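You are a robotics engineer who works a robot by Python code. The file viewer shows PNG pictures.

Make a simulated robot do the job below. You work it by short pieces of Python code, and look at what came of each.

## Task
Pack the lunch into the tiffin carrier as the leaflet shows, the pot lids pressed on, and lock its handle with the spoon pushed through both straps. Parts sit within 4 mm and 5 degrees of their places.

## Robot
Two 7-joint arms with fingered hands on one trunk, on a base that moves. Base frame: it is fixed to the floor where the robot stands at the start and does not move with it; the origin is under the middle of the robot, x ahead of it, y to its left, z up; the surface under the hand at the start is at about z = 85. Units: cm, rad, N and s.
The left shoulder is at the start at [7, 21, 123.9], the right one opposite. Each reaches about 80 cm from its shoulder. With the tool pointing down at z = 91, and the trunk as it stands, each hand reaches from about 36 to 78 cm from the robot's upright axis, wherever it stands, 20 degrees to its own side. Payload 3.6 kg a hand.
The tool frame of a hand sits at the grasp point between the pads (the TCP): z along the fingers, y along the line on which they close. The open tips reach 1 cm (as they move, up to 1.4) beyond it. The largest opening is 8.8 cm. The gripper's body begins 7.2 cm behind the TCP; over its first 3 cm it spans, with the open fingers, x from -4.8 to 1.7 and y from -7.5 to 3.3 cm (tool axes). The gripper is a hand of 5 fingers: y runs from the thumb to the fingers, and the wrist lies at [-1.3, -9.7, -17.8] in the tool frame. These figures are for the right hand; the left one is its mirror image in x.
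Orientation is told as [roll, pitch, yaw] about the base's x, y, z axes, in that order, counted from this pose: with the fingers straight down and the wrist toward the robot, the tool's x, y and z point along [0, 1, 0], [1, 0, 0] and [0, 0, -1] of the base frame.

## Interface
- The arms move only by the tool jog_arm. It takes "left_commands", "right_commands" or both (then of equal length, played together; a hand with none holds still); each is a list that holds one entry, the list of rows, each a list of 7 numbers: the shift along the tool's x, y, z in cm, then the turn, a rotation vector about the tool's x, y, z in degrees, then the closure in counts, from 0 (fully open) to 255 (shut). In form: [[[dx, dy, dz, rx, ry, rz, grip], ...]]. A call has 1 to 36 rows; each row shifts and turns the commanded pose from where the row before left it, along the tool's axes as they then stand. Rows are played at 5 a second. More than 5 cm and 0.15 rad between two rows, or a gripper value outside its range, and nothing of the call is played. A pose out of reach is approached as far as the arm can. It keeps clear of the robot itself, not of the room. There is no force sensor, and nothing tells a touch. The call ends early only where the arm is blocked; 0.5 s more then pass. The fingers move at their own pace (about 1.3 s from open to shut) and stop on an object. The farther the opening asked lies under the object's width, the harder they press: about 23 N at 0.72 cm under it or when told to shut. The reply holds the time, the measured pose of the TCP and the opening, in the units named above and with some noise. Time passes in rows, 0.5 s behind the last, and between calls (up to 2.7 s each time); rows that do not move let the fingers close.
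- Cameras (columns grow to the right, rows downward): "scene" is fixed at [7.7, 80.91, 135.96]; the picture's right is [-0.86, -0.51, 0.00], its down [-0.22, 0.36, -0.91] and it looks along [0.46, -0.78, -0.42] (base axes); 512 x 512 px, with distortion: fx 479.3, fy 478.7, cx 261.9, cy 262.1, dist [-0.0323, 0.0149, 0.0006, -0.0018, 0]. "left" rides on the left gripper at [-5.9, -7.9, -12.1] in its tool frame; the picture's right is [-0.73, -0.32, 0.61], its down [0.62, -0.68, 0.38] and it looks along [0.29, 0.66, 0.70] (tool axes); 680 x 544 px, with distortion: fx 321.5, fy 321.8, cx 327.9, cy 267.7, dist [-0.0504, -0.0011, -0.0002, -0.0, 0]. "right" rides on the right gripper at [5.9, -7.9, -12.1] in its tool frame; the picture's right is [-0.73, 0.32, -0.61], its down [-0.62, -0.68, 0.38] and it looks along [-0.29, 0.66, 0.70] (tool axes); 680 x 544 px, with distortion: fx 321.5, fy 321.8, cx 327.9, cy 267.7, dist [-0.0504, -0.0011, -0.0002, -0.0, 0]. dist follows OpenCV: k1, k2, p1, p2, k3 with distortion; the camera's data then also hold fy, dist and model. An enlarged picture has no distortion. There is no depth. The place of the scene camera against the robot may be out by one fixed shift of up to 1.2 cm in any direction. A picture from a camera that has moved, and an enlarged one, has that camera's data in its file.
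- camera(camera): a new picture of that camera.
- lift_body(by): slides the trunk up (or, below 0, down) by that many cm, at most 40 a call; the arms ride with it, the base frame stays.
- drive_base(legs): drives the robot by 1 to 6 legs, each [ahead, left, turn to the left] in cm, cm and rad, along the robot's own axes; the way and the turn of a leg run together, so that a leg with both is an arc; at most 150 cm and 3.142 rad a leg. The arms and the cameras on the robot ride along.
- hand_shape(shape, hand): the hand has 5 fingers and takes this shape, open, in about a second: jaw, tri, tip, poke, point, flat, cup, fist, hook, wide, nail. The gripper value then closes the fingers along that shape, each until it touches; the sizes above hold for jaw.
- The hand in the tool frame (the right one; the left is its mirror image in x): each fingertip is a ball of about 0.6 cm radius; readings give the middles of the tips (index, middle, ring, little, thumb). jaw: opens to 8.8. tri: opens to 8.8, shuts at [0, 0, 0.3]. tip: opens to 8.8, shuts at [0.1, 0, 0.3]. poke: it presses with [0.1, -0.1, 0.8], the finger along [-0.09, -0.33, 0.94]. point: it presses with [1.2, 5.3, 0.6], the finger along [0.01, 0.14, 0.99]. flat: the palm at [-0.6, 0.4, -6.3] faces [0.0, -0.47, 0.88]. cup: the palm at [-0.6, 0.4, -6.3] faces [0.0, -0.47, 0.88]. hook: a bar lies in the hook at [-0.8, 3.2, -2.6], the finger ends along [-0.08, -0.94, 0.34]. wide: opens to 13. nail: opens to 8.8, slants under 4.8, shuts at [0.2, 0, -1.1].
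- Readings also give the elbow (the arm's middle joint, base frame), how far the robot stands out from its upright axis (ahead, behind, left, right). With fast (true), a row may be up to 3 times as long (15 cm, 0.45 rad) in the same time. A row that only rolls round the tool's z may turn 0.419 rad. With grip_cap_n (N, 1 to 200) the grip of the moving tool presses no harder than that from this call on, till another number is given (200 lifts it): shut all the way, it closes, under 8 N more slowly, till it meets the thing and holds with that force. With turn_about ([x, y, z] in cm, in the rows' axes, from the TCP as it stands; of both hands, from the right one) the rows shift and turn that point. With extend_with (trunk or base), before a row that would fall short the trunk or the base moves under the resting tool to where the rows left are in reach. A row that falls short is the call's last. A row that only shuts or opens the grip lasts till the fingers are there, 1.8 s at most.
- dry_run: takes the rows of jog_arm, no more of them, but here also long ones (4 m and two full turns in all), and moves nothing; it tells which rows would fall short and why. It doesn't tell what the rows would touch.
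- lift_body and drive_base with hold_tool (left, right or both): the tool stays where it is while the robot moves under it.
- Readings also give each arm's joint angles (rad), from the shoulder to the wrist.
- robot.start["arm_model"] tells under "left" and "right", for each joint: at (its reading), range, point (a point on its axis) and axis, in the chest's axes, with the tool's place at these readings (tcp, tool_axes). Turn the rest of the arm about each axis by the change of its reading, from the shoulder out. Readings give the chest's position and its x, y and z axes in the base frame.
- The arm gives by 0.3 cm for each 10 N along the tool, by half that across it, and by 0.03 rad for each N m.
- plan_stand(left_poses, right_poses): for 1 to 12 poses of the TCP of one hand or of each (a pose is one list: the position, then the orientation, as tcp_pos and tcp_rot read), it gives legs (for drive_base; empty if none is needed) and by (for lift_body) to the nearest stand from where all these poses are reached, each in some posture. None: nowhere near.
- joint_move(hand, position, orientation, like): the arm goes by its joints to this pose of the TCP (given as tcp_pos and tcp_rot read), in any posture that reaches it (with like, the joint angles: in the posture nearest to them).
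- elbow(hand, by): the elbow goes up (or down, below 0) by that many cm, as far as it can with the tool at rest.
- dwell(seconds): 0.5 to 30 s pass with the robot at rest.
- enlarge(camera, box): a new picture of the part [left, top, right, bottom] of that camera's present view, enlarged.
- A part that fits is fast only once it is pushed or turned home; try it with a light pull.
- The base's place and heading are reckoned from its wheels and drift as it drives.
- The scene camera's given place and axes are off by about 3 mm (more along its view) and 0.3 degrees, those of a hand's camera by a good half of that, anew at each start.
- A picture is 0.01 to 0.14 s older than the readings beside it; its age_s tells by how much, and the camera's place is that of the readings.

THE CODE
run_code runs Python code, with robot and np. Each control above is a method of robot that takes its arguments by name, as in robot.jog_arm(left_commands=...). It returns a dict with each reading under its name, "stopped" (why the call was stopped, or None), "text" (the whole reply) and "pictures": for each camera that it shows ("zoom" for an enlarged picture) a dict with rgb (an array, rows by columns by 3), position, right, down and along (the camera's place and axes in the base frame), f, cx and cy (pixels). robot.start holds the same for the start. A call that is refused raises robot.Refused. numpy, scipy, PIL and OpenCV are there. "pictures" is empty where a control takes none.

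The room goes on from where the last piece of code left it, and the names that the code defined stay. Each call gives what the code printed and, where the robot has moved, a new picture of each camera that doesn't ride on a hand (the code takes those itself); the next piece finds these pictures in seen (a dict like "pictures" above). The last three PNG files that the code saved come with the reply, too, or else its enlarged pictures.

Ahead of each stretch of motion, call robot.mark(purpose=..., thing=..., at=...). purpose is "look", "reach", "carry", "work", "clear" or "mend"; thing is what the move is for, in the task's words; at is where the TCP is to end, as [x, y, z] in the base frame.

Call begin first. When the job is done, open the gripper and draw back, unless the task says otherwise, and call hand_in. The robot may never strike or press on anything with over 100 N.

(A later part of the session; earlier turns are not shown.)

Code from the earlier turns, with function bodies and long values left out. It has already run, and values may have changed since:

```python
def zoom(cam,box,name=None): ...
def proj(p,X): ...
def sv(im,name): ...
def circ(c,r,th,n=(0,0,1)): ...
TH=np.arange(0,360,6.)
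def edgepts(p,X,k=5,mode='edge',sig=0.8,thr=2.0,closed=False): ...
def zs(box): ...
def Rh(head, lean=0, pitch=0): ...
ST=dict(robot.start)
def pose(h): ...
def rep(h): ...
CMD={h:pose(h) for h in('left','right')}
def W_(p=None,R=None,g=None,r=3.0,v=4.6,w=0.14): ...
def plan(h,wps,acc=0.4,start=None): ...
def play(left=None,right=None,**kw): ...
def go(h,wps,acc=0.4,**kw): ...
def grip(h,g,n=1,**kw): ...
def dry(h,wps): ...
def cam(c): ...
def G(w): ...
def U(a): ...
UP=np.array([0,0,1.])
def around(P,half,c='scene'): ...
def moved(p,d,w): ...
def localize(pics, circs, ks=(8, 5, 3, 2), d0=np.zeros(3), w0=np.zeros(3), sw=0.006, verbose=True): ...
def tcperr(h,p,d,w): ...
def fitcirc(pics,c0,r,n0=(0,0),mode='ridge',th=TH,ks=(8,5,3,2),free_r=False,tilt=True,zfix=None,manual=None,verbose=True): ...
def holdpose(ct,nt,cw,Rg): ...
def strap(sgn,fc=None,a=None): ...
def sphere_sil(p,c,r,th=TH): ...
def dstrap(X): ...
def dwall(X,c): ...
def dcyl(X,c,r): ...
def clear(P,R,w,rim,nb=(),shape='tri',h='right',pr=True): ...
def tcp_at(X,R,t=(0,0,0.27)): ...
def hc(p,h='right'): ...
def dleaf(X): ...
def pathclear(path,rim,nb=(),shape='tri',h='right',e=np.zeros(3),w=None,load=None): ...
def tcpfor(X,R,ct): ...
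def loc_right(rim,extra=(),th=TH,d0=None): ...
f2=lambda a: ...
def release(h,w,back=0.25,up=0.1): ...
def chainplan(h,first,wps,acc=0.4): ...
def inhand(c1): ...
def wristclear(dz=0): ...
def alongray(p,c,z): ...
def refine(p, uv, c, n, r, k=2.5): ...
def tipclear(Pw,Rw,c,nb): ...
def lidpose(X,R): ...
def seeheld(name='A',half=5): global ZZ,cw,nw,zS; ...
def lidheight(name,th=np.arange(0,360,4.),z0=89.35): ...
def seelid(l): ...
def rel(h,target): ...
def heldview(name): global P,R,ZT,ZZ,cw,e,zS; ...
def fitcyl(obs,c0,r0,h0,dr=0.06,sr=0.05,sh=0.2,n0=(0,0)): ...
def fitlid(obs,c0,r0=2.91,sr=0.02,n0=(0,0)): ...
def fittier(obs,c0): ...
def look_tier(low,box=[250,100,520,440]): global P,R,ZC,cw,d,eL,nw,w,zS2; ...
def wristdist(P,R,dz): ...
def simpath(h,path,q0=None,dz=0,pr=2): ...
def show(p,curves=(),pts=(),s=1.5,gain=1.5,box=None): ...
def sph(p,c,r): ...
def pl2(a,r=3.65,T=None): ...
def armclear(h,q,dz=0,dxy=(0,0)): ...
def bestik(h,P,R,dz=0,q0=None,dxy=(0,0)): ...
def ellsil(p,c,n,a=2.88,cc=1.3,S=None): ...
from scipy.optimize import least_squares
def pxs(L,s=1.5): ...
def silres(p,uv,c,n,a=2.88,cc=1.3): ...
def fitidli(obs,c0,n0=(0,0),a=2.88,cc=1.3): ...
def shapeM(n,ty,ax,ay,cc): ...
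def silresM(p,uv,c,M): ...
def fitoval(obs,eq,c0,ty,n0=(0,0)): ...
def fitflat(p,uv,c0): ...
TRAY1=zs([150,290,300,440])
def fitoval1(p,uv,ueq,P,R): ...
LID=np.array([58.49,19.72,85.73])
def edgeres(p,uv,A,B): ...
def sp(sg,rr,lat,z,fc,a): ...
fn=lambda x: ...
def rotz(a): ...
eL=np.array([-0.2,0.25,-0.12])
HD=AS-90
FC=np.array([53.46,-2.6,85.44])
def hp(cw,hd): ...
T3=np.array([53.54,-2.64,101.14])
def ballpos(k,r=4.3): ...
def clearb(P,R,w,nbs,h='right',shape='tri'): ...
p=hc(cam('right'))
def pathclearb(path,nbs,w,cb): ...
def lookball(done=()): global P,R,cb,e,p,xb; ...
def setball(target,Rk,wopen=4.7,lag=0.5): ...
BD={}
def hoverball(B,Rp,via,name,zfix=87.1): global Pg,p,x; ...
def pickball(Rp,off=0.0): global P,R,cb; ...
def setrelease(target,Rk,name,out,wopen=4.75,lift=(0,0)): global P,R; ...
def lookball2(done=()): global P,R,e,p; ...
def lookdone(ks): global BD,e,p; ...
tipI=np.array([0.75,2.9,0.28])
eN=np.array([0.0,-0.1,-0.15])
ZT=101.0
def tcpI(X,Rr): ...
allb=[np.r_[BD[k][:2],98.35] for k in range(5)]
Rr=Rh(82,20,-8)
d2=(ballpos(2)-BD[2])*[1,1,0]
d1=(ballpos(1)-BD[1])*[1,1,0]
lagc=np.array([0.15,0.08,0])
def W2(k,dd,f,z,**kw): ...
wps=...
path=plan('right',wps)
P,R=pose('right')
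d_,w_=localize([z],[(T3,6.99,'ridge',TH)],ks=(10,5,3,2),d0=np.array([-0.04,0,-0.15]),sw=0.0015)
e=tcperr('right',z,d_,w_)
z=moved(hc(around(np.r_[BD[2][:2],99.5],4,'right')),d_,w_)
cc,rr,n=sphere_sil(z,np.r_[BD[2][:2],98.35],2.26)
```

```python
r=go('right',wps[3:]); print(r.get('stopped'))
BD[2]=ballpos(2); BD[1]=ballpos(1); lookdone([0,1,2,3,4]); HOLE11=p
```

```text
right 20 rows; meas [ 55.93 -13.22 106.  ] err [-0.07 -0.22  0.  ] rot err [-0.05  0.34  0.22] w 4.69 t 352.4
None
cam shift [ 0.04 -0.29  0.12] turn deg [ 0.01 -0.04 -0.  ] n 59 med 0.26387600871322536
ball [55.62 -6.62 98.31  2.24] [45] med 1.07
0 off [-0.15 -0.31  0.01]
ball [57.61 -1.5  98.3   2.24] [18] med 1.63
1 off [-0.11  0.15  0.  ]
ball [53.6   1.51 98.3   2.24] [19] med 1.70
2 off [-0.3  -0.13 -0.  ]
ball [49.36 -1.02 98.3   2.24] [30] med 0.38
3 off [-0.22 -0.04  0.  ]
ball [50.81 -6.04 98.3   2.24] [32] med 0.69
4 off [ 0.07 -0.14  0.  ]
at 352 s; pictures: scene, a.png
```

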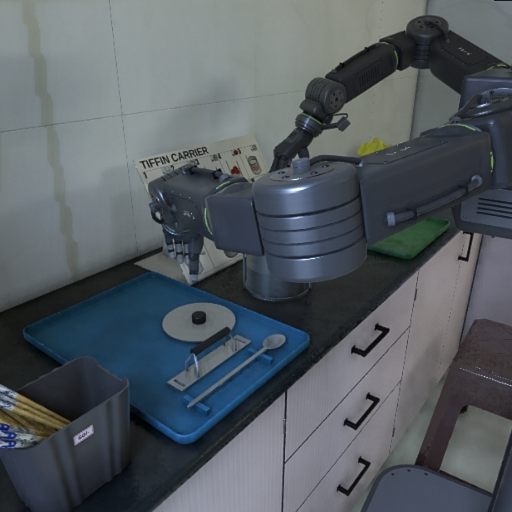

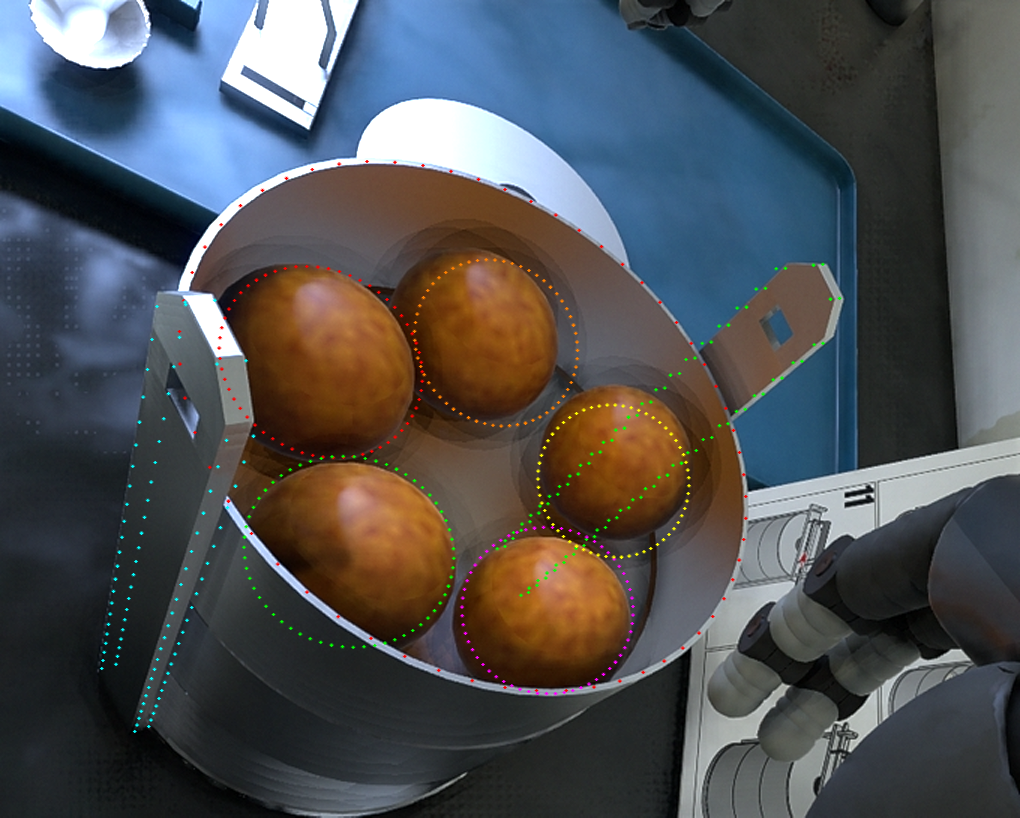

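```python
PT={2:[(470,251),(520,265),(550,305),(557,345),(545,390),(500,419),(455,412),(395,305),(425,262)],
1:[(615,385),(660,398),(685,440),(684,490),(660,525),(618,539),(570,522),(543,475),(548,425),(578,395)],
3:[(300,265),(360,285),(402,335),(414,385),(395,435),(345,458),(290,452),(232,298),(262,272)],
0:[(540,537),(590,553),(625,595),(628,640),(605,678),(453,620),(465,575),(500,545),(470,672)],
4:[(345,463),(400,478),(440,520),(454,565),(440,615),(412,642),(290,478),(250,520)]}
def fitb(p,PT,cc=2.2):
    for k in sorted(PT):
        f_=least_squares(lambda x: silres(p,pxs(PT[k]),x,UP.astype(float),2.28,cc),ballpos(k)); f2=least_squares(lambda x: silres(p,pxs(PT[k]),np.r_[x,98.35],UP.astype(float),2.28,cc),ballpos(k)[:2])
        BD[k]=np.r_[f2.x,98.35]; print(k,f_.x,'| fixed z',f2.x,'off',f2.x-ballpos(k)[:2],'rms %.3f'%np.sqrt(np.mean(f2.fun**2)))
fitb(HOLE11,PT)
```

```text
0 [55.51 -6.78 98.53] | fixed z [55.59 -6.69] off [-0.19 -0.38] rms 0.034
1 [57.72 -1.06 98.45] | fixed z [57.77 -0.99] off [0.05 0.66] rms 0.051
2 [53.33  1.68 98.29] | fixed z [53.3   1.62] off [-0.59 -0.02] rms 0.041
3 [49.43 -1.03 98.21] | fixed z [49.4  -1.13] off [-0.17 -0.15] rms 0.045
4 [50.74 -6.2  98.42] | fixed z [50.76 -6.16] off [ 0.02 -0.26] rms 0.024
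at 352 s; pictures: none, as the robot has not moved
```

```python
zl=around(LID,9.5,'left')
d,w=localize([zl],[(LID,7.06,'edge',TH)],ks=(12,6,3,2),d0=eL,sw=0.003); e4=tcperr('left',zl,d,w); print(e4)
zlm=moved(zl,d,w); kn=moved(around(LID+[0,0,1],3,'left'),d,w)
cur=[circ(LID,7.06,TH),circ(LID+[0,0,1.5],1.3,TH),circ(LID,1.3,TH)]
sv(show(zlm,cur,s=1.5,gain=1.3),'a.png'); sv(show(kn,cur,s=1.5,gain=1.5),'b.png'); sv(show(TRAY1,cur,s=1.5,gain=1.3),'c.png')
```

```text
cam shift [-0.15  0.18 -0.15] turn deg [-0.12 -0.    0.  ] n 61 med 0.23059069395802137
[-0.15  0.16 -0.14]
at 352 s; pictures: a.png, b.png, c.png
```

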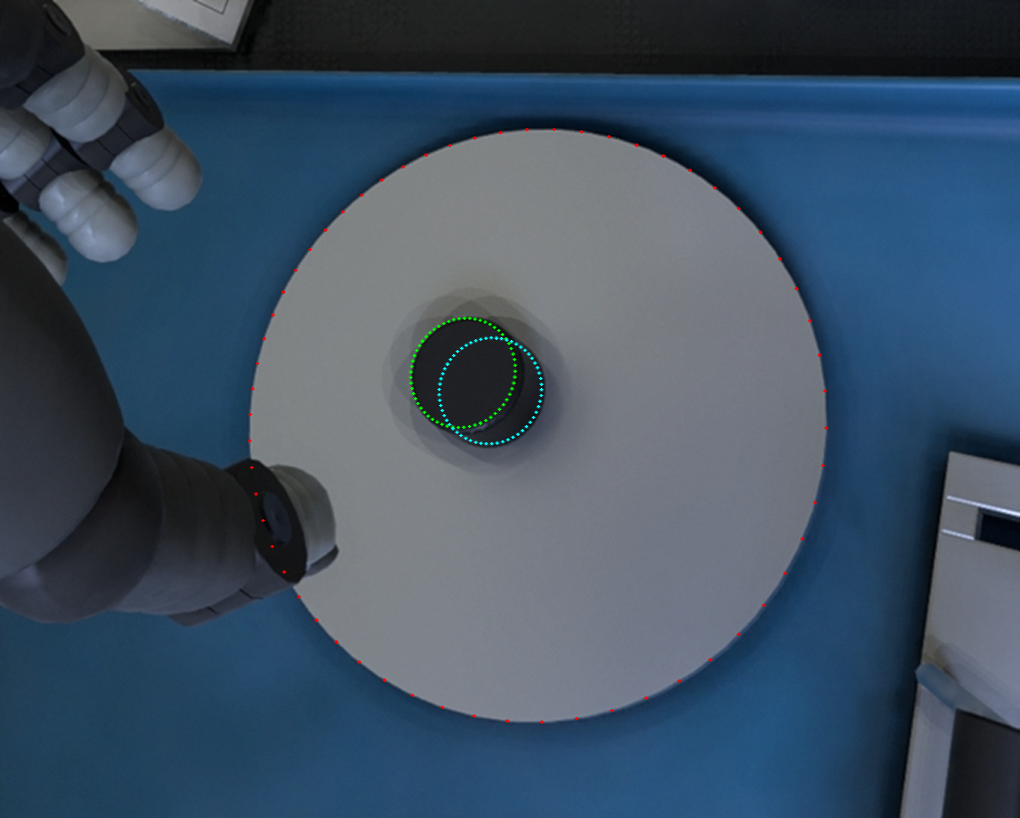

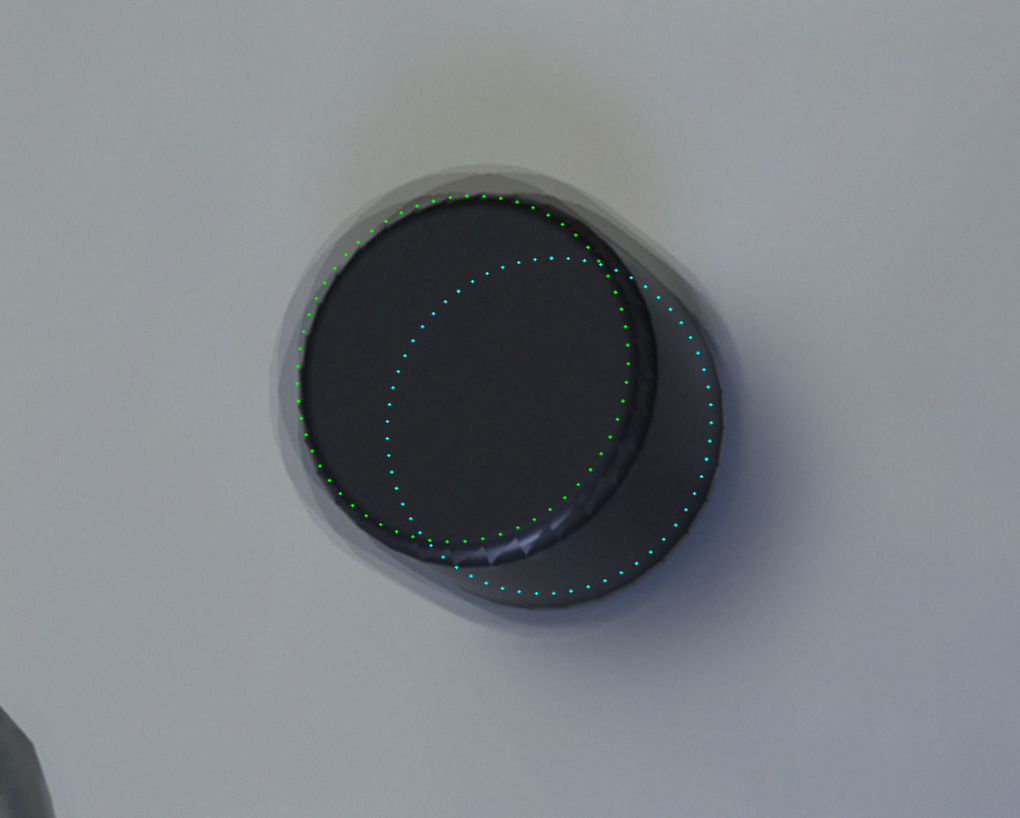

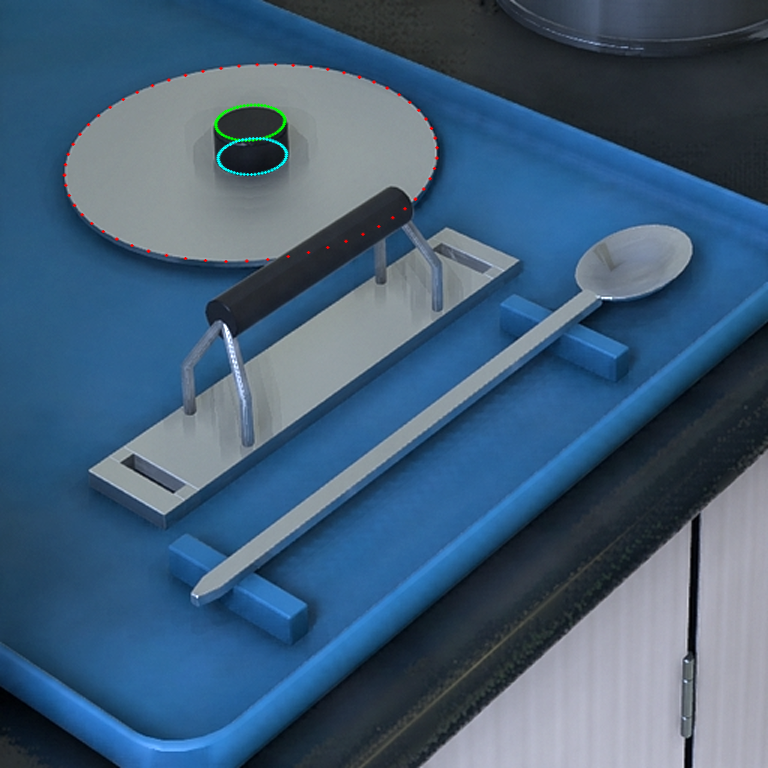

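```python
eL=np.array([-0.15,0.17,-0.14])
RL=Rh(-55,0,2); PL=LID+[0,0,1.08]-0.2*RL[:,0]-eL; print(PL)
wl=[W_(PL+[-0.2,0.3,3.5],RL,G(4.8),v=3.5),W_(PL+[0,0,0.04],RL,v=1.2)]
wr=[W_([57,-18.5,104],Rh(62,6,-2),v=1.5)]
dl=dry('left',wl)
robot.mark(purpose='reach',thing='steel lid',at=list(np.round(PL,1)))
r=play(left=plan('left',wl),right=plan('right',wr)); print(r.get('stopped'))
P,R=pose('left'); print(R.T@(LID+[0,0,0.75]-P-eL))
zl=zoom('left',[270,230,470,420]); zlm=moved(zl,d,w)
sv(show(zlm,[circ(LID+[0,0,1.4],1.33,TH),circ(LID,1.35,TH)],s=1.5,gain=1.5),'a.png')
```

```text
[58.48 19.44 86.95]
7 x 1 every row is in reach
left fingertips at the last pose, as now bent (base frame): [[59.7, 16.7, 86.7], [60.9, 17.5, 86.8], [62.0, 18.3, 87.1], [63.2, 18.9, 88.1], [56.8, 21.7, 86.6]]
left 7 rows; meas [58.4  19.28 87.03] err [-0.08 -0.16  0.04] rot err [ 0.12  0.02 -0.12] w 4.76 t 355.0
right 7 rows; meas [ 56.9  -18.61 103.9 ] err [-0.1  -0.11 -0.1 ] rot err [0.24 0.25 0.13] w 4.69 t 355.0
None
[ 0.35 -0.1   0.41]
at 355 s; pictures: scene, a.png
```

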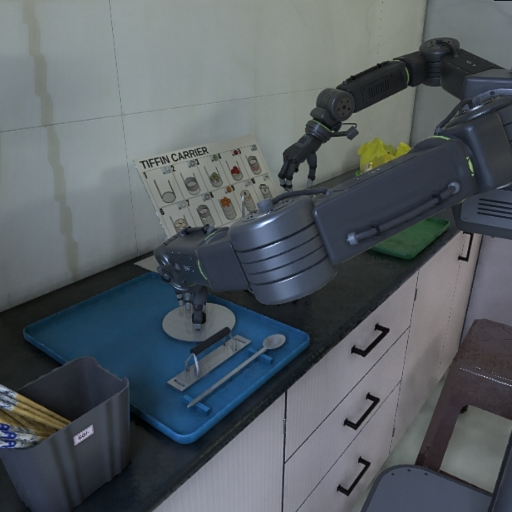

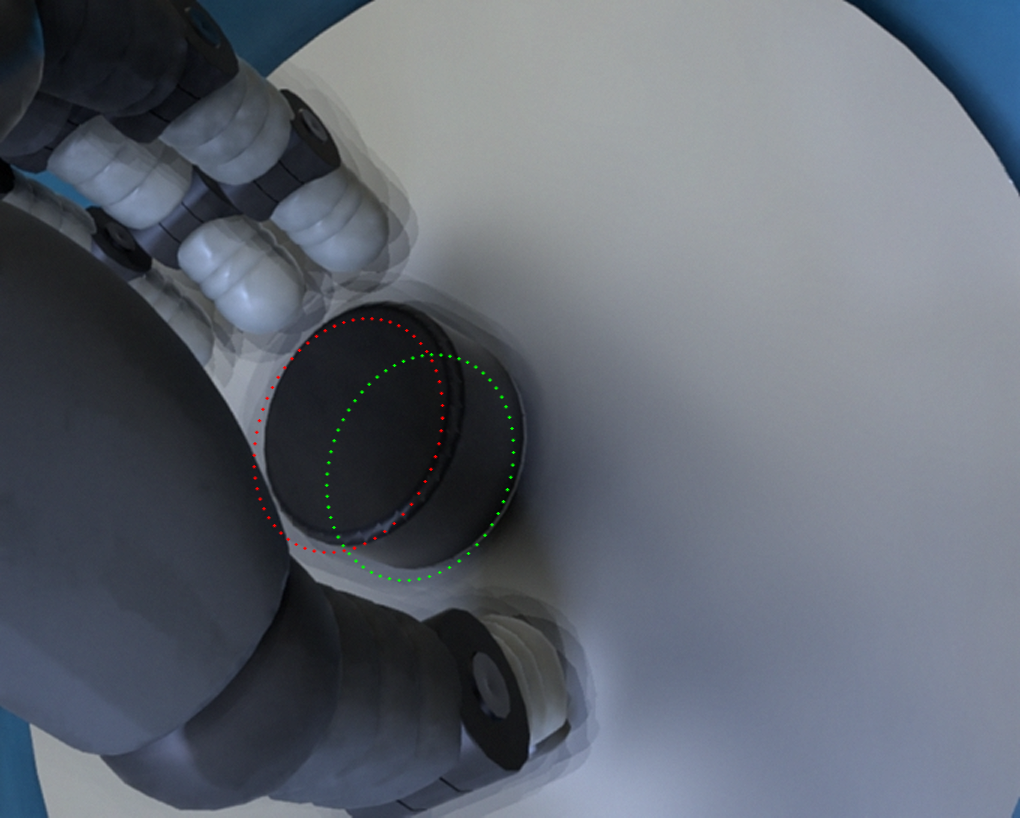

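```python
r=grip('left',255,grip_cap_n=18); print(ST['left_fingertips']); P,R=pose('left')
cl=np.array([0.2,0.0,0.0]); cl=R.T@(LID-P-eL); cl[0]=0.2; cl[1]=0.0; nl=R.T@UP; print(cl,nl)
LT=np.r_[T3[:2],101.4]
def lp(cw,hd=-56):
    P_,R_=holdpose(cl,nl,cw,Rh(hd,0,2)); return P_-eL,R_
Fc=np.r_[FC[:2],LT[2]]
wps=[W_(*lp(LID+[0,0,6]),v=2.5,r=3),W_(*lp([52.5,16,100.5]),r=4),W_(*lp(Fc-13.5*U(HD)+[0,0,2.0]),r=3,v=4),W_(*lp(Fc-5*U(HD)+[0,0,1.8]),v=2.5)]
path=plan('left',wps,acc=0.3); print(len(path))
for P_,R_,g in path[3:]:
    c_=P_+eL+R_@cl; X=circ(c_-[0,0,0.7],7.06,np.arange(0,360,2)); print(c_,'strap %.2f wall %.2f'%(dstrap(X).min(),dwall(X,T3).min()))
dl=dry('left',wps+[W_(*lp(LT))])
```

```text
left 1 rows; meas [58.5  19.37 87.09] err [ 0.02 -0.07  0.1 ] rot err [ 0.14 -0.11 -0.11] w 3.02 t 356.4
[[-0.41, 1.55, 0.35], [0.98, 1.6, 0.33], [2.35, 1.09, 0.11], [3.55, 1.52, -1.0], [-0.01, -2.83, 0.14]]
[0.2  0.   1.22] [ 0.    0.03 -1.  ]
13
[57.3  18.98 93.41] strap 9.68 wall 7.83
[55.24 17.7  96.49] strap 8.83 wall 6.30
[52.82 15.97 99.62] strap 8.05 wall 4.50
[ 50.45  13.6  101.46] strap 7.27 wall 2.41
[ 48.13  10.88 102.6 ] strap 6.95 wall 0.88
[ 47.31   8.36 103.23] strap 6.26 wall 1.39
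[ 48.14   6.15 103.32] strap 4.60 wall 1.48
[ 49.38   4.11 103.27] strap 2.85 wall 1.43
[ 50.43   2.38 103.22] strap 1.61 wall 1.38
[ 50.86   1.67 103.2 ] strap 1.19 wall 1.36
14 x 1 every row is in reach
left fingertips at the last pose, as now bent (base frame): [[54.0, -4.6, 102.5], [55.2, -3.7, 102.5], [56.0, -2.6, 102.7], [57.3, -2.2, 103.8], [51.9, -0.6, 102.5]]
at 356 s; pictures: scene
```

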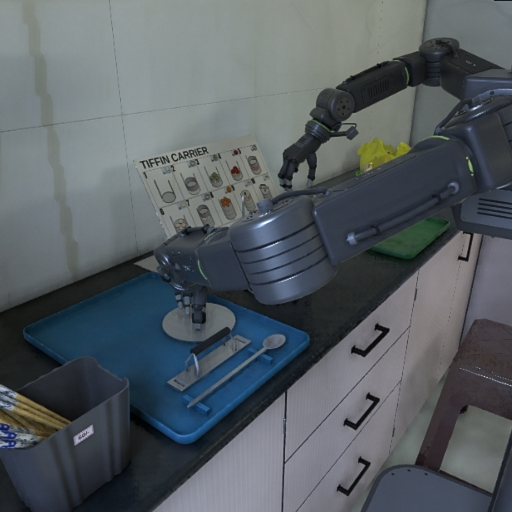

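```python
zl=zoom('left',[270,230,470,420]); zlm=moved(zl,d,w)
sv(show(zlm,[circ(LID+[0,0,1.4],1.33,TH),circ(LID,1.35,TH)],s=1.5,gain=1.5),'a.png')
s=around(LID+[0,0,1],5); sv(show(s,[circ(LID+[0,0,1.4],1.33,TH),circ(LID,1.35,TH)],s=1.5,gain=1.5),'b.png'); rep('left'); print(ST['left_fingertips'])
```

```text
left pos [58.5  19.37 87.09] rpy [  0.17  -1.95 -55.12] w 3.02 q [ 1.07  1.06 -1.5   1.59  1.74 -0.61 -0.68] elb [ 29.01  40.34 115.79] t 356.4
[[-0.41, 1.55, 0.35], [0.98, 1.6, 0.33], [2.35, 1.09, 0.11], [3.55, 1.52, -1.0], [-0.01, -2.83, 0.14]]
at 356 s; pictures: a.png, b.png
```

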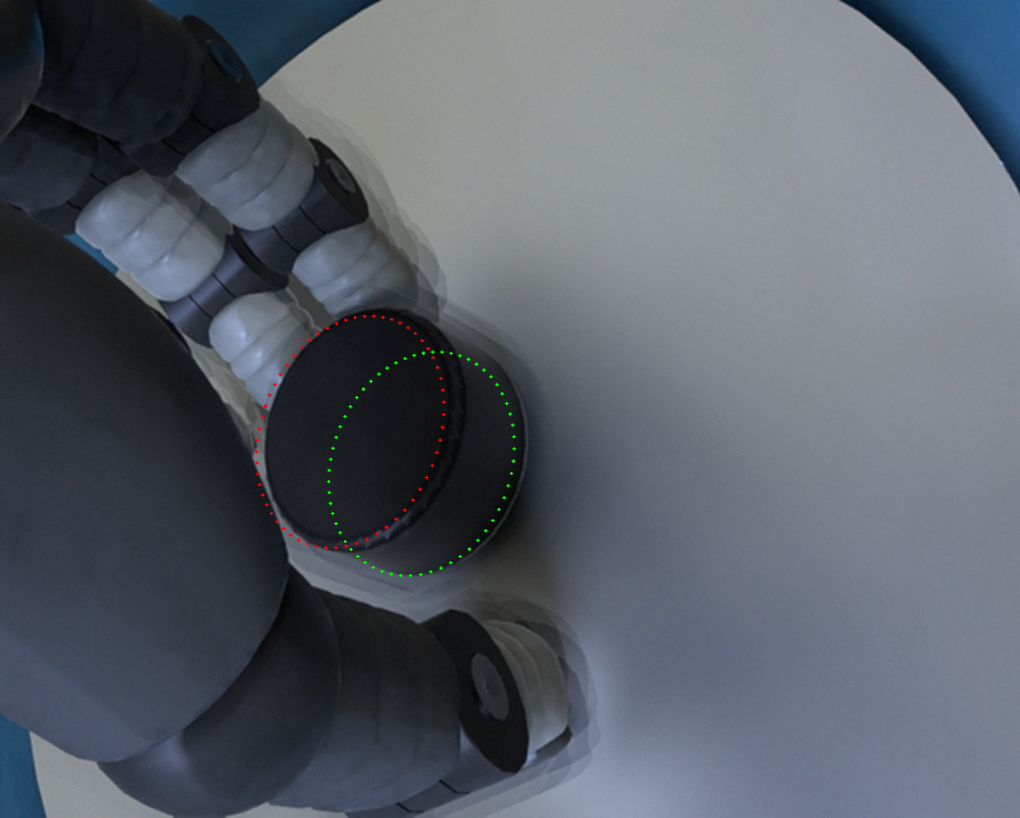

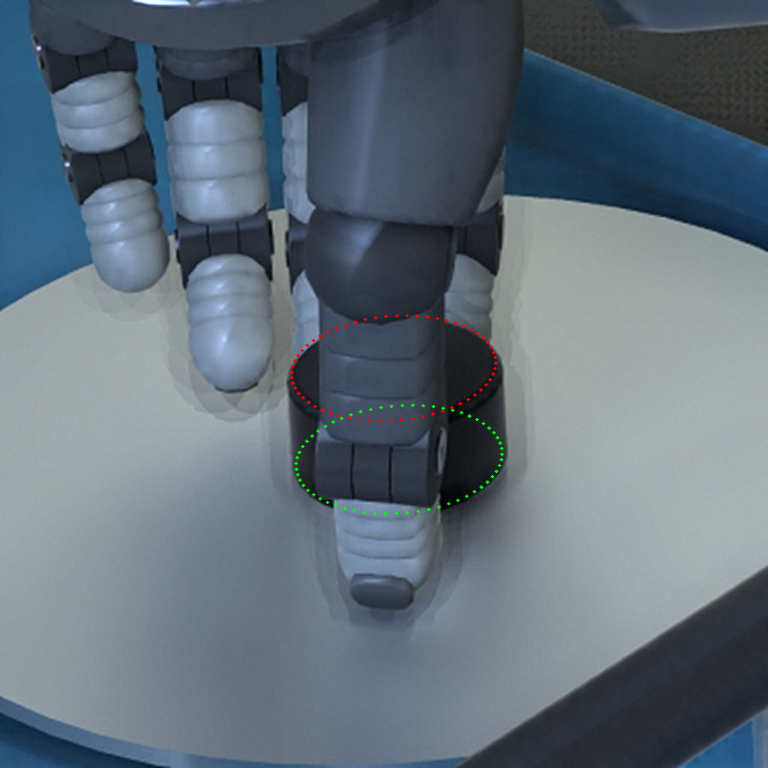

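```python
Pc,Rc_=CMD['left']; Rn=Rh(-55,0,0); P1=Pc+[0,0,0.27]
r=play(left=[(P1,Rn,255)]*3); print(ST['left_fingertips'])
zl=zoom('left',[270,230,470,420]); zlm=moved(zl,d,w)
sv(show(zlm,[circ(LID+[0,0,1.4],1.33,TH),circ(LID,1.35,TH)],s=1.5,gain=1.5),'a.png')
s=around(LID+[0,0,1],8); sv(show(s,[circ(LID+[0,0,1.4],1.33,TH),circ(LID,7.06,TH)],s=1.5,gain=1.5),'b.png')
```

```text
left 3 rows; meas [58.56 19.37 87.23] err [ 0.08 -0.07 -0.03] rot err [ 0.02 -0.13 -0.06] w 1.66 t 358.0
[[-0.63, 1.21, 0.42], [0.91, 1.36, 0.3], [2.31, 0.62, 0.09], [3.58, 0.79, -0.98], [-0.01, -2.18, 0.25]]
at 358 s; pictures: scene, a.png, b.png
```

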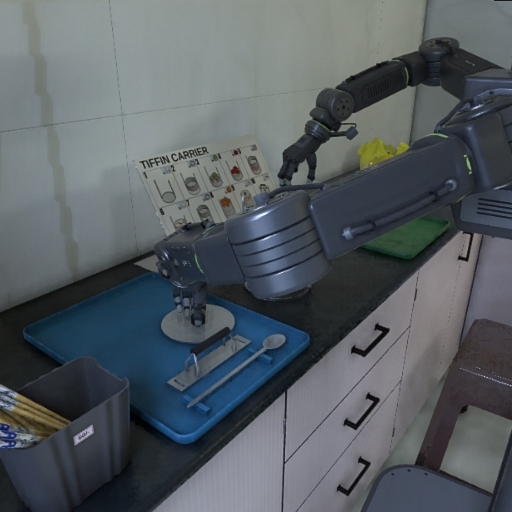

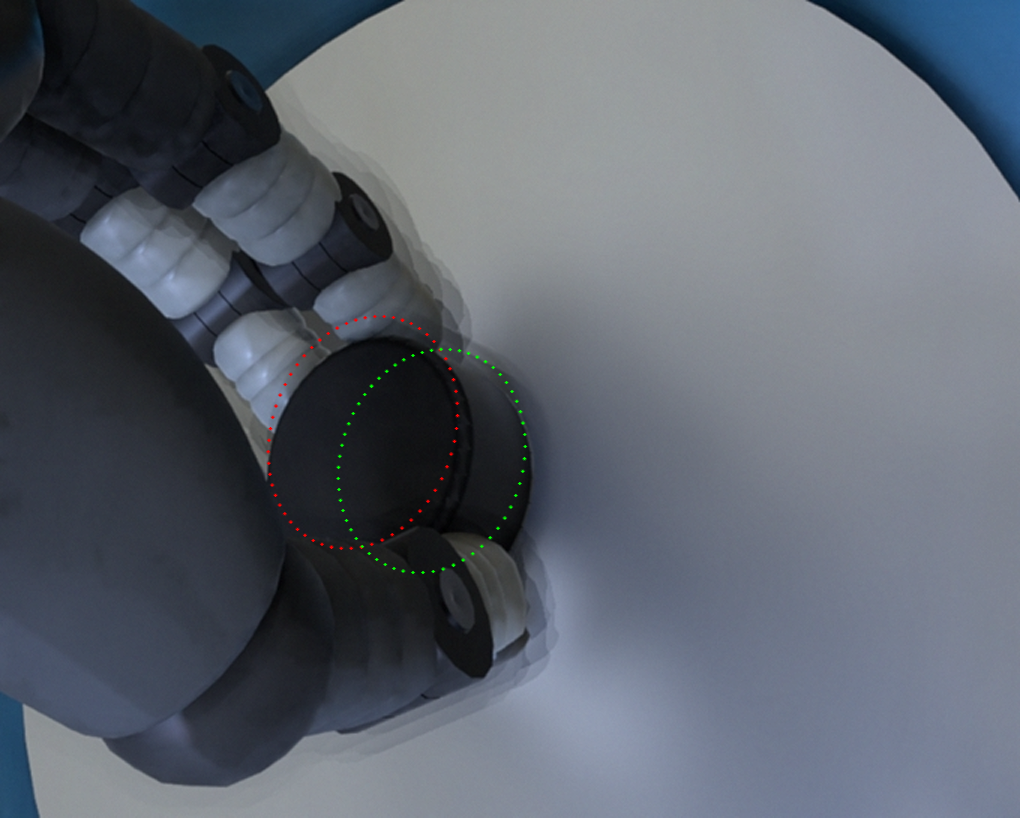

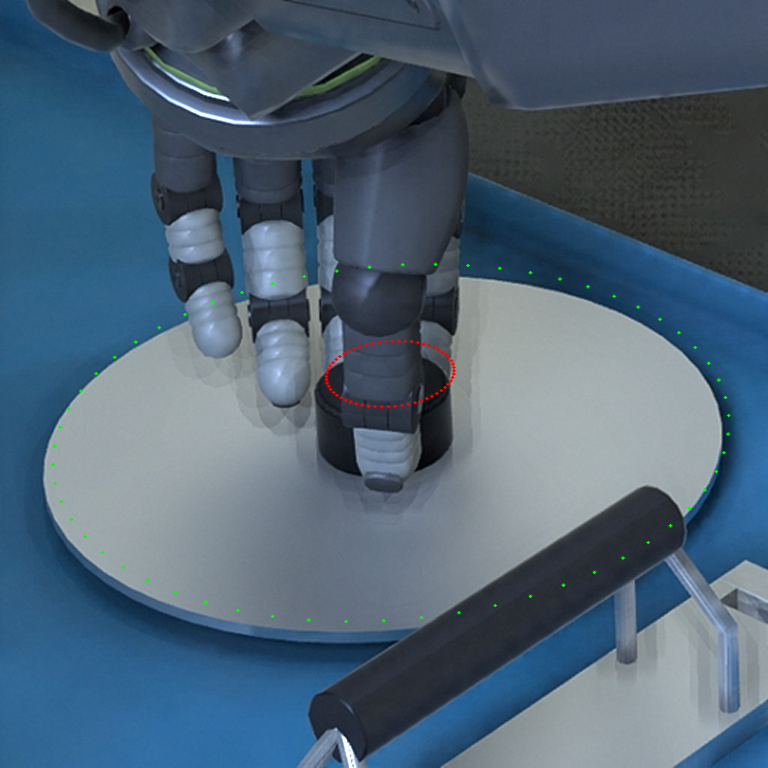

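```python
robot.mark(purpose='carry',thing='steel lid',at=[53.5,-2.9,102.9])
Pc,Rc_=CMD['left']
r=go('left',[W_(Pc+[-0.2,-0.2,4],v=1.6)]); print(ST['left_fingertips']); P,R=pose('left')
cl=np.array([0.2,-0.45,1.35]); cw=P+eL+R@cl
zl=cam('left'); zlm=moved(zl,d,w); s=around(cw,9)
c_,n_,*rest=fitcirc([zlm,s],cw,7.06,mode='edge',ks=(14,8,4,2)); print(c_,n_,rest)
cc=[circ(c_,7.06,TH,n_),circ(c_+1.4*n_,1.35,TH,n_)]
sv(show(zlm,cc,s=1.5,gain=1.3),'a.png'); sv(show(s,cc,s=1.5,gain=1.3),'b.png')
```

```text
left 4 rows; meas [58.37 19.12 91.2 ] err [ 0.09 -0.12 -0.06] rot err [ 0.11 -0.06 -0.06] w 1.25 t 359.4
[[0.16, 1.09, 0.39], [0.96, 1.06, 0.42], [2.3, 0.24, 0.09], [3.7, 0.37, -1.02], [-0.2, -2.23, 0.16]]
circle [58.26 20.03 89.62] tilt deg [-0.74 -2.35] r 7.060 n [37, 45] med 0.72
[58.26 20.03 89.62] [-0.01 -0.04  1.  ] [np.float64(7.060153199695834)]
at 359 s; pictures: scene, a.png, b.png
```

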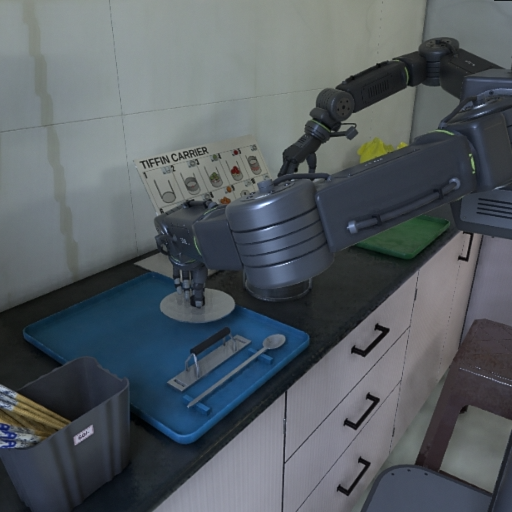

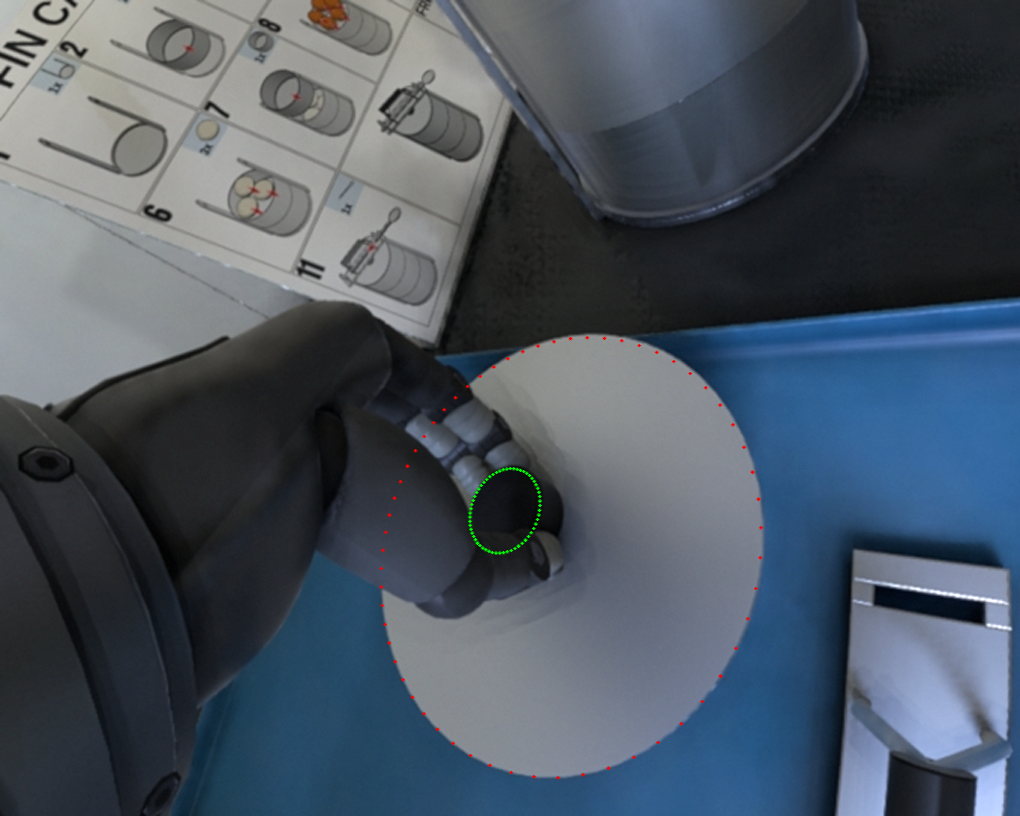

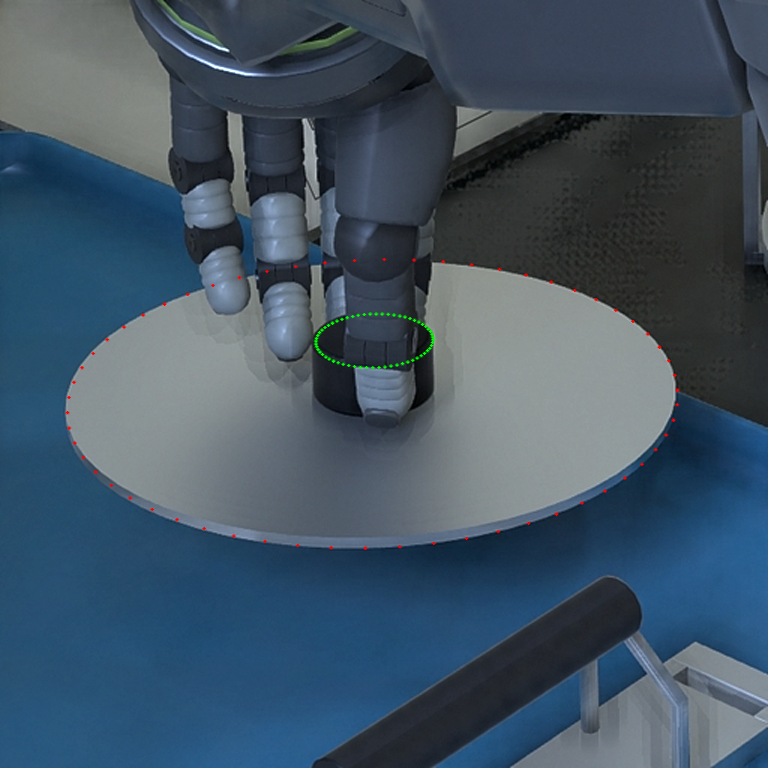

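```python
def fitring(obs,c0,r,n0=(0,0)):
    def fn(x):
        n=np.r_[x[3:5],1]; n/=np.linalg.norm(n); o=[]
        for p_,uv in obs:
            u=proj(p_,circ(x[:3],r,np.arange(0,360.1,1.0),n)); a=u[:-1]; b=u[1:]
            for q in uv:
                i=np.argmin(np.linalg.norm((a+b)/2-q,axis=1)); t=(b[i]-a[i])/np.linalg.norm(b[i]-a[i]); o.append((q-a[i])@np.array([t[1],-t[0]]))
        return np.array(o)
    f_=least_squares(fn,np.r_[c0,n0],loss='soft_l1'); n=np.r_[f_.x[3:5],1]; n/=np.linalg.norm(n); print(f_.x[:3],'tilt',np.degrees(n[:2]),'rms %.2f'%np.sqrt(np.mean(f_.fun**2))); return f_.x[:3],n
us=pxs([(160,505),(250,530),(350,537),(450,532),(550,508),(630,465),(640,328),(560,285),(460,264),(160,305),(100,345),(68,400),(676,385)])
ul=edgepts(zlm,circ(c_,7.06,TH,n_),3,'edge'); ul=ul[(ul[:,0]>325)|(ul[:,1]>410)]
c_,n_=fitring([(s,us),(zlm,ul)],c_,7.06)
cl=R.T@(c_-P-eL); nl=R.T@n_; print(cl,nl)
def lp(cw,hd=-56):
    P_,R_=holdpose(cl,nl,cw,Rh(hd,0,0)); return P_-eL,R_
wps=[W_(*lp([56.5,19,95]),v=3.5,r=3),W_(*lp([52,15.5,101.5]),r=4),W_(*lp(Fc-13.5*U(HD)+[0,0,2.3]),r=3,v=4),W_(*lp(Fc-5*U(HD)+[0,0,2.0]),v=2.5)]
path=plan('left',wps,acc=0.25); print(len(path))
for P_,R_,g in path[2:]:
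    c2=P_+eL+R_@cl; X=circ(c2-[0,0,0.7],7.06,np.arange(0,360,2)); print(c2,'strap %.2f wall %.2f'%(dstrap(X).min(),dwall(X,T3).min()))
```

```text
[58.18 19.98 89.74] tilt [-0.04 -2.89] rms 0.96
[ 0.36 -0.58  1.32] [-0.03  0.04 -1.  ]
12
[56.4  18.9  94.74] strap 9.74 wall 7.61
[54.59 17.52 97.76] strap 8.83 wall 6.06
[ 52.24  15.5  100.68] strap 7.91 wall 4.07
[ 49.89  13.01 102.32] strap 7.15 wall 2.00
[ 47.78  10.37 103.19] strap 6.92 wall 1.35
[ 47.37   7.93 103.58] strap 6.00 wall 1.74
[ 48.36   5.79 103.57] strap 4.27 wall 1.73
[ 49.59   3.77 103.49] strap 2.58 wall 1.65
[ 50.49   2.28 103.43] strap 1.55 wall 1.59
[ 50.86   1.67 103.4 ] strap 1.19 wall 1.56
at 359 s; pictures: none, as the robot has not moved
```

```python
r=play(left=path); print(r.get('stopped'),ST['left_fingertips']); P,R=pose('left')
cw=P+eL+R@cl; nw=R@nl; print(cw,np.degrees(nw[:2]))
zr0=hc(around(T3,11,'right'))
dR,wR=localize([zr0],[(T3,6.99,'ridge',np.arange(215,345,3))],ks=(8,5,3,2),d0=np.array([0,-0.1,0]),sw=0.0015); zr=moved(zr0,dR,wR)
zl=cam('left'); zlm=moved(zl,eL,w)
cc=[strap(1),strap(-1),circ(cw,7.06,TH,nw),circ(T3,6.99,TH)]
sv(show(zlm,cc,s=1.5,gain=1.3),'a.png'); sv(show(zr,cc,s=1.5,gain=1.3),'b.png')
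```

```text
left 12 rows; meas [ 51.15   0.85 104.78] err [ 0.11 -0.03 -0.11] rot err [-0.16 -0.07 -0.13] w 0.0 t 363.1
None [[-0.73, 0.14, 0.29], [0.92, 0.09, 0.17], [2.21, 0.27, 0.03], [3.7, 0.37, -1.02], [0.08, 0.18, 0.03]]
[ 50.98   1.63 103.29] [-0.07  0.16]
cam shift [ 0.07 -0.32 -0.03] turn deg [-0.03  0.05 -0.  ] n 50 med 0.3841113125146147
at 363 s; pictures: scene, a.png, b.png
```

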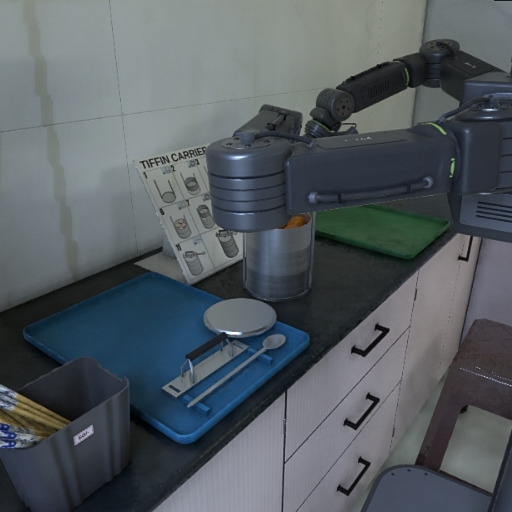

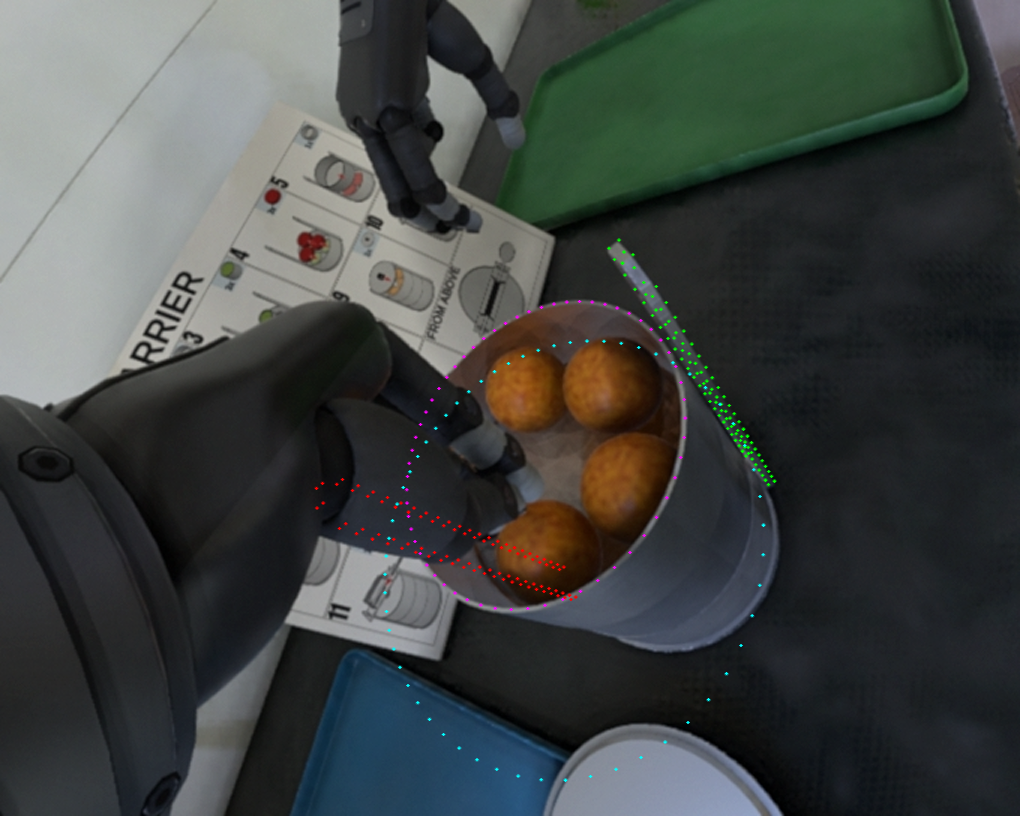

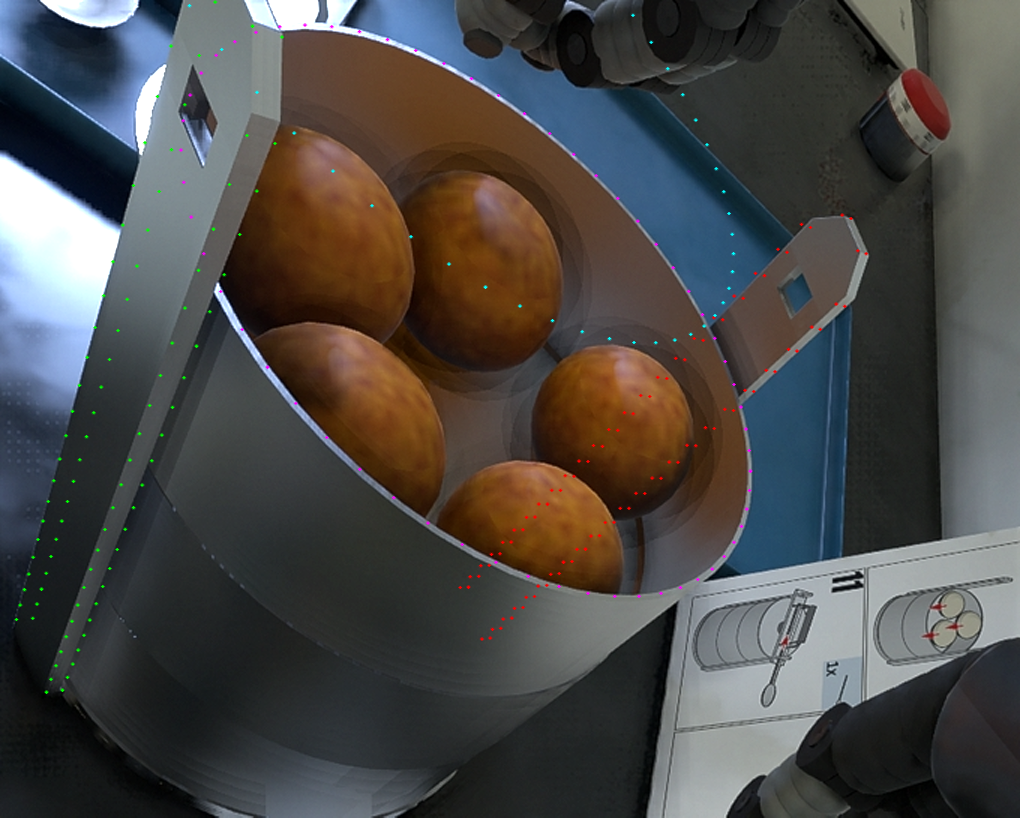

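```python
TRAY4=zs([150,280,300,430]); TRAY5=zs([195,275,295,375])
sv(show(TRAY4,[],s=1.5,gain=1.3),'a.png'); sv(show(TRAY5,[],s=1.5,gain=1.3),'b.png')
zl=moved(zoom('left',[340,440,560,544]),eL,w); sv(show(zl,[],s=1.5,gain=1.3),'c.png')
```

```text
at 363 s; pictures: a.png, b.png, c.png
```

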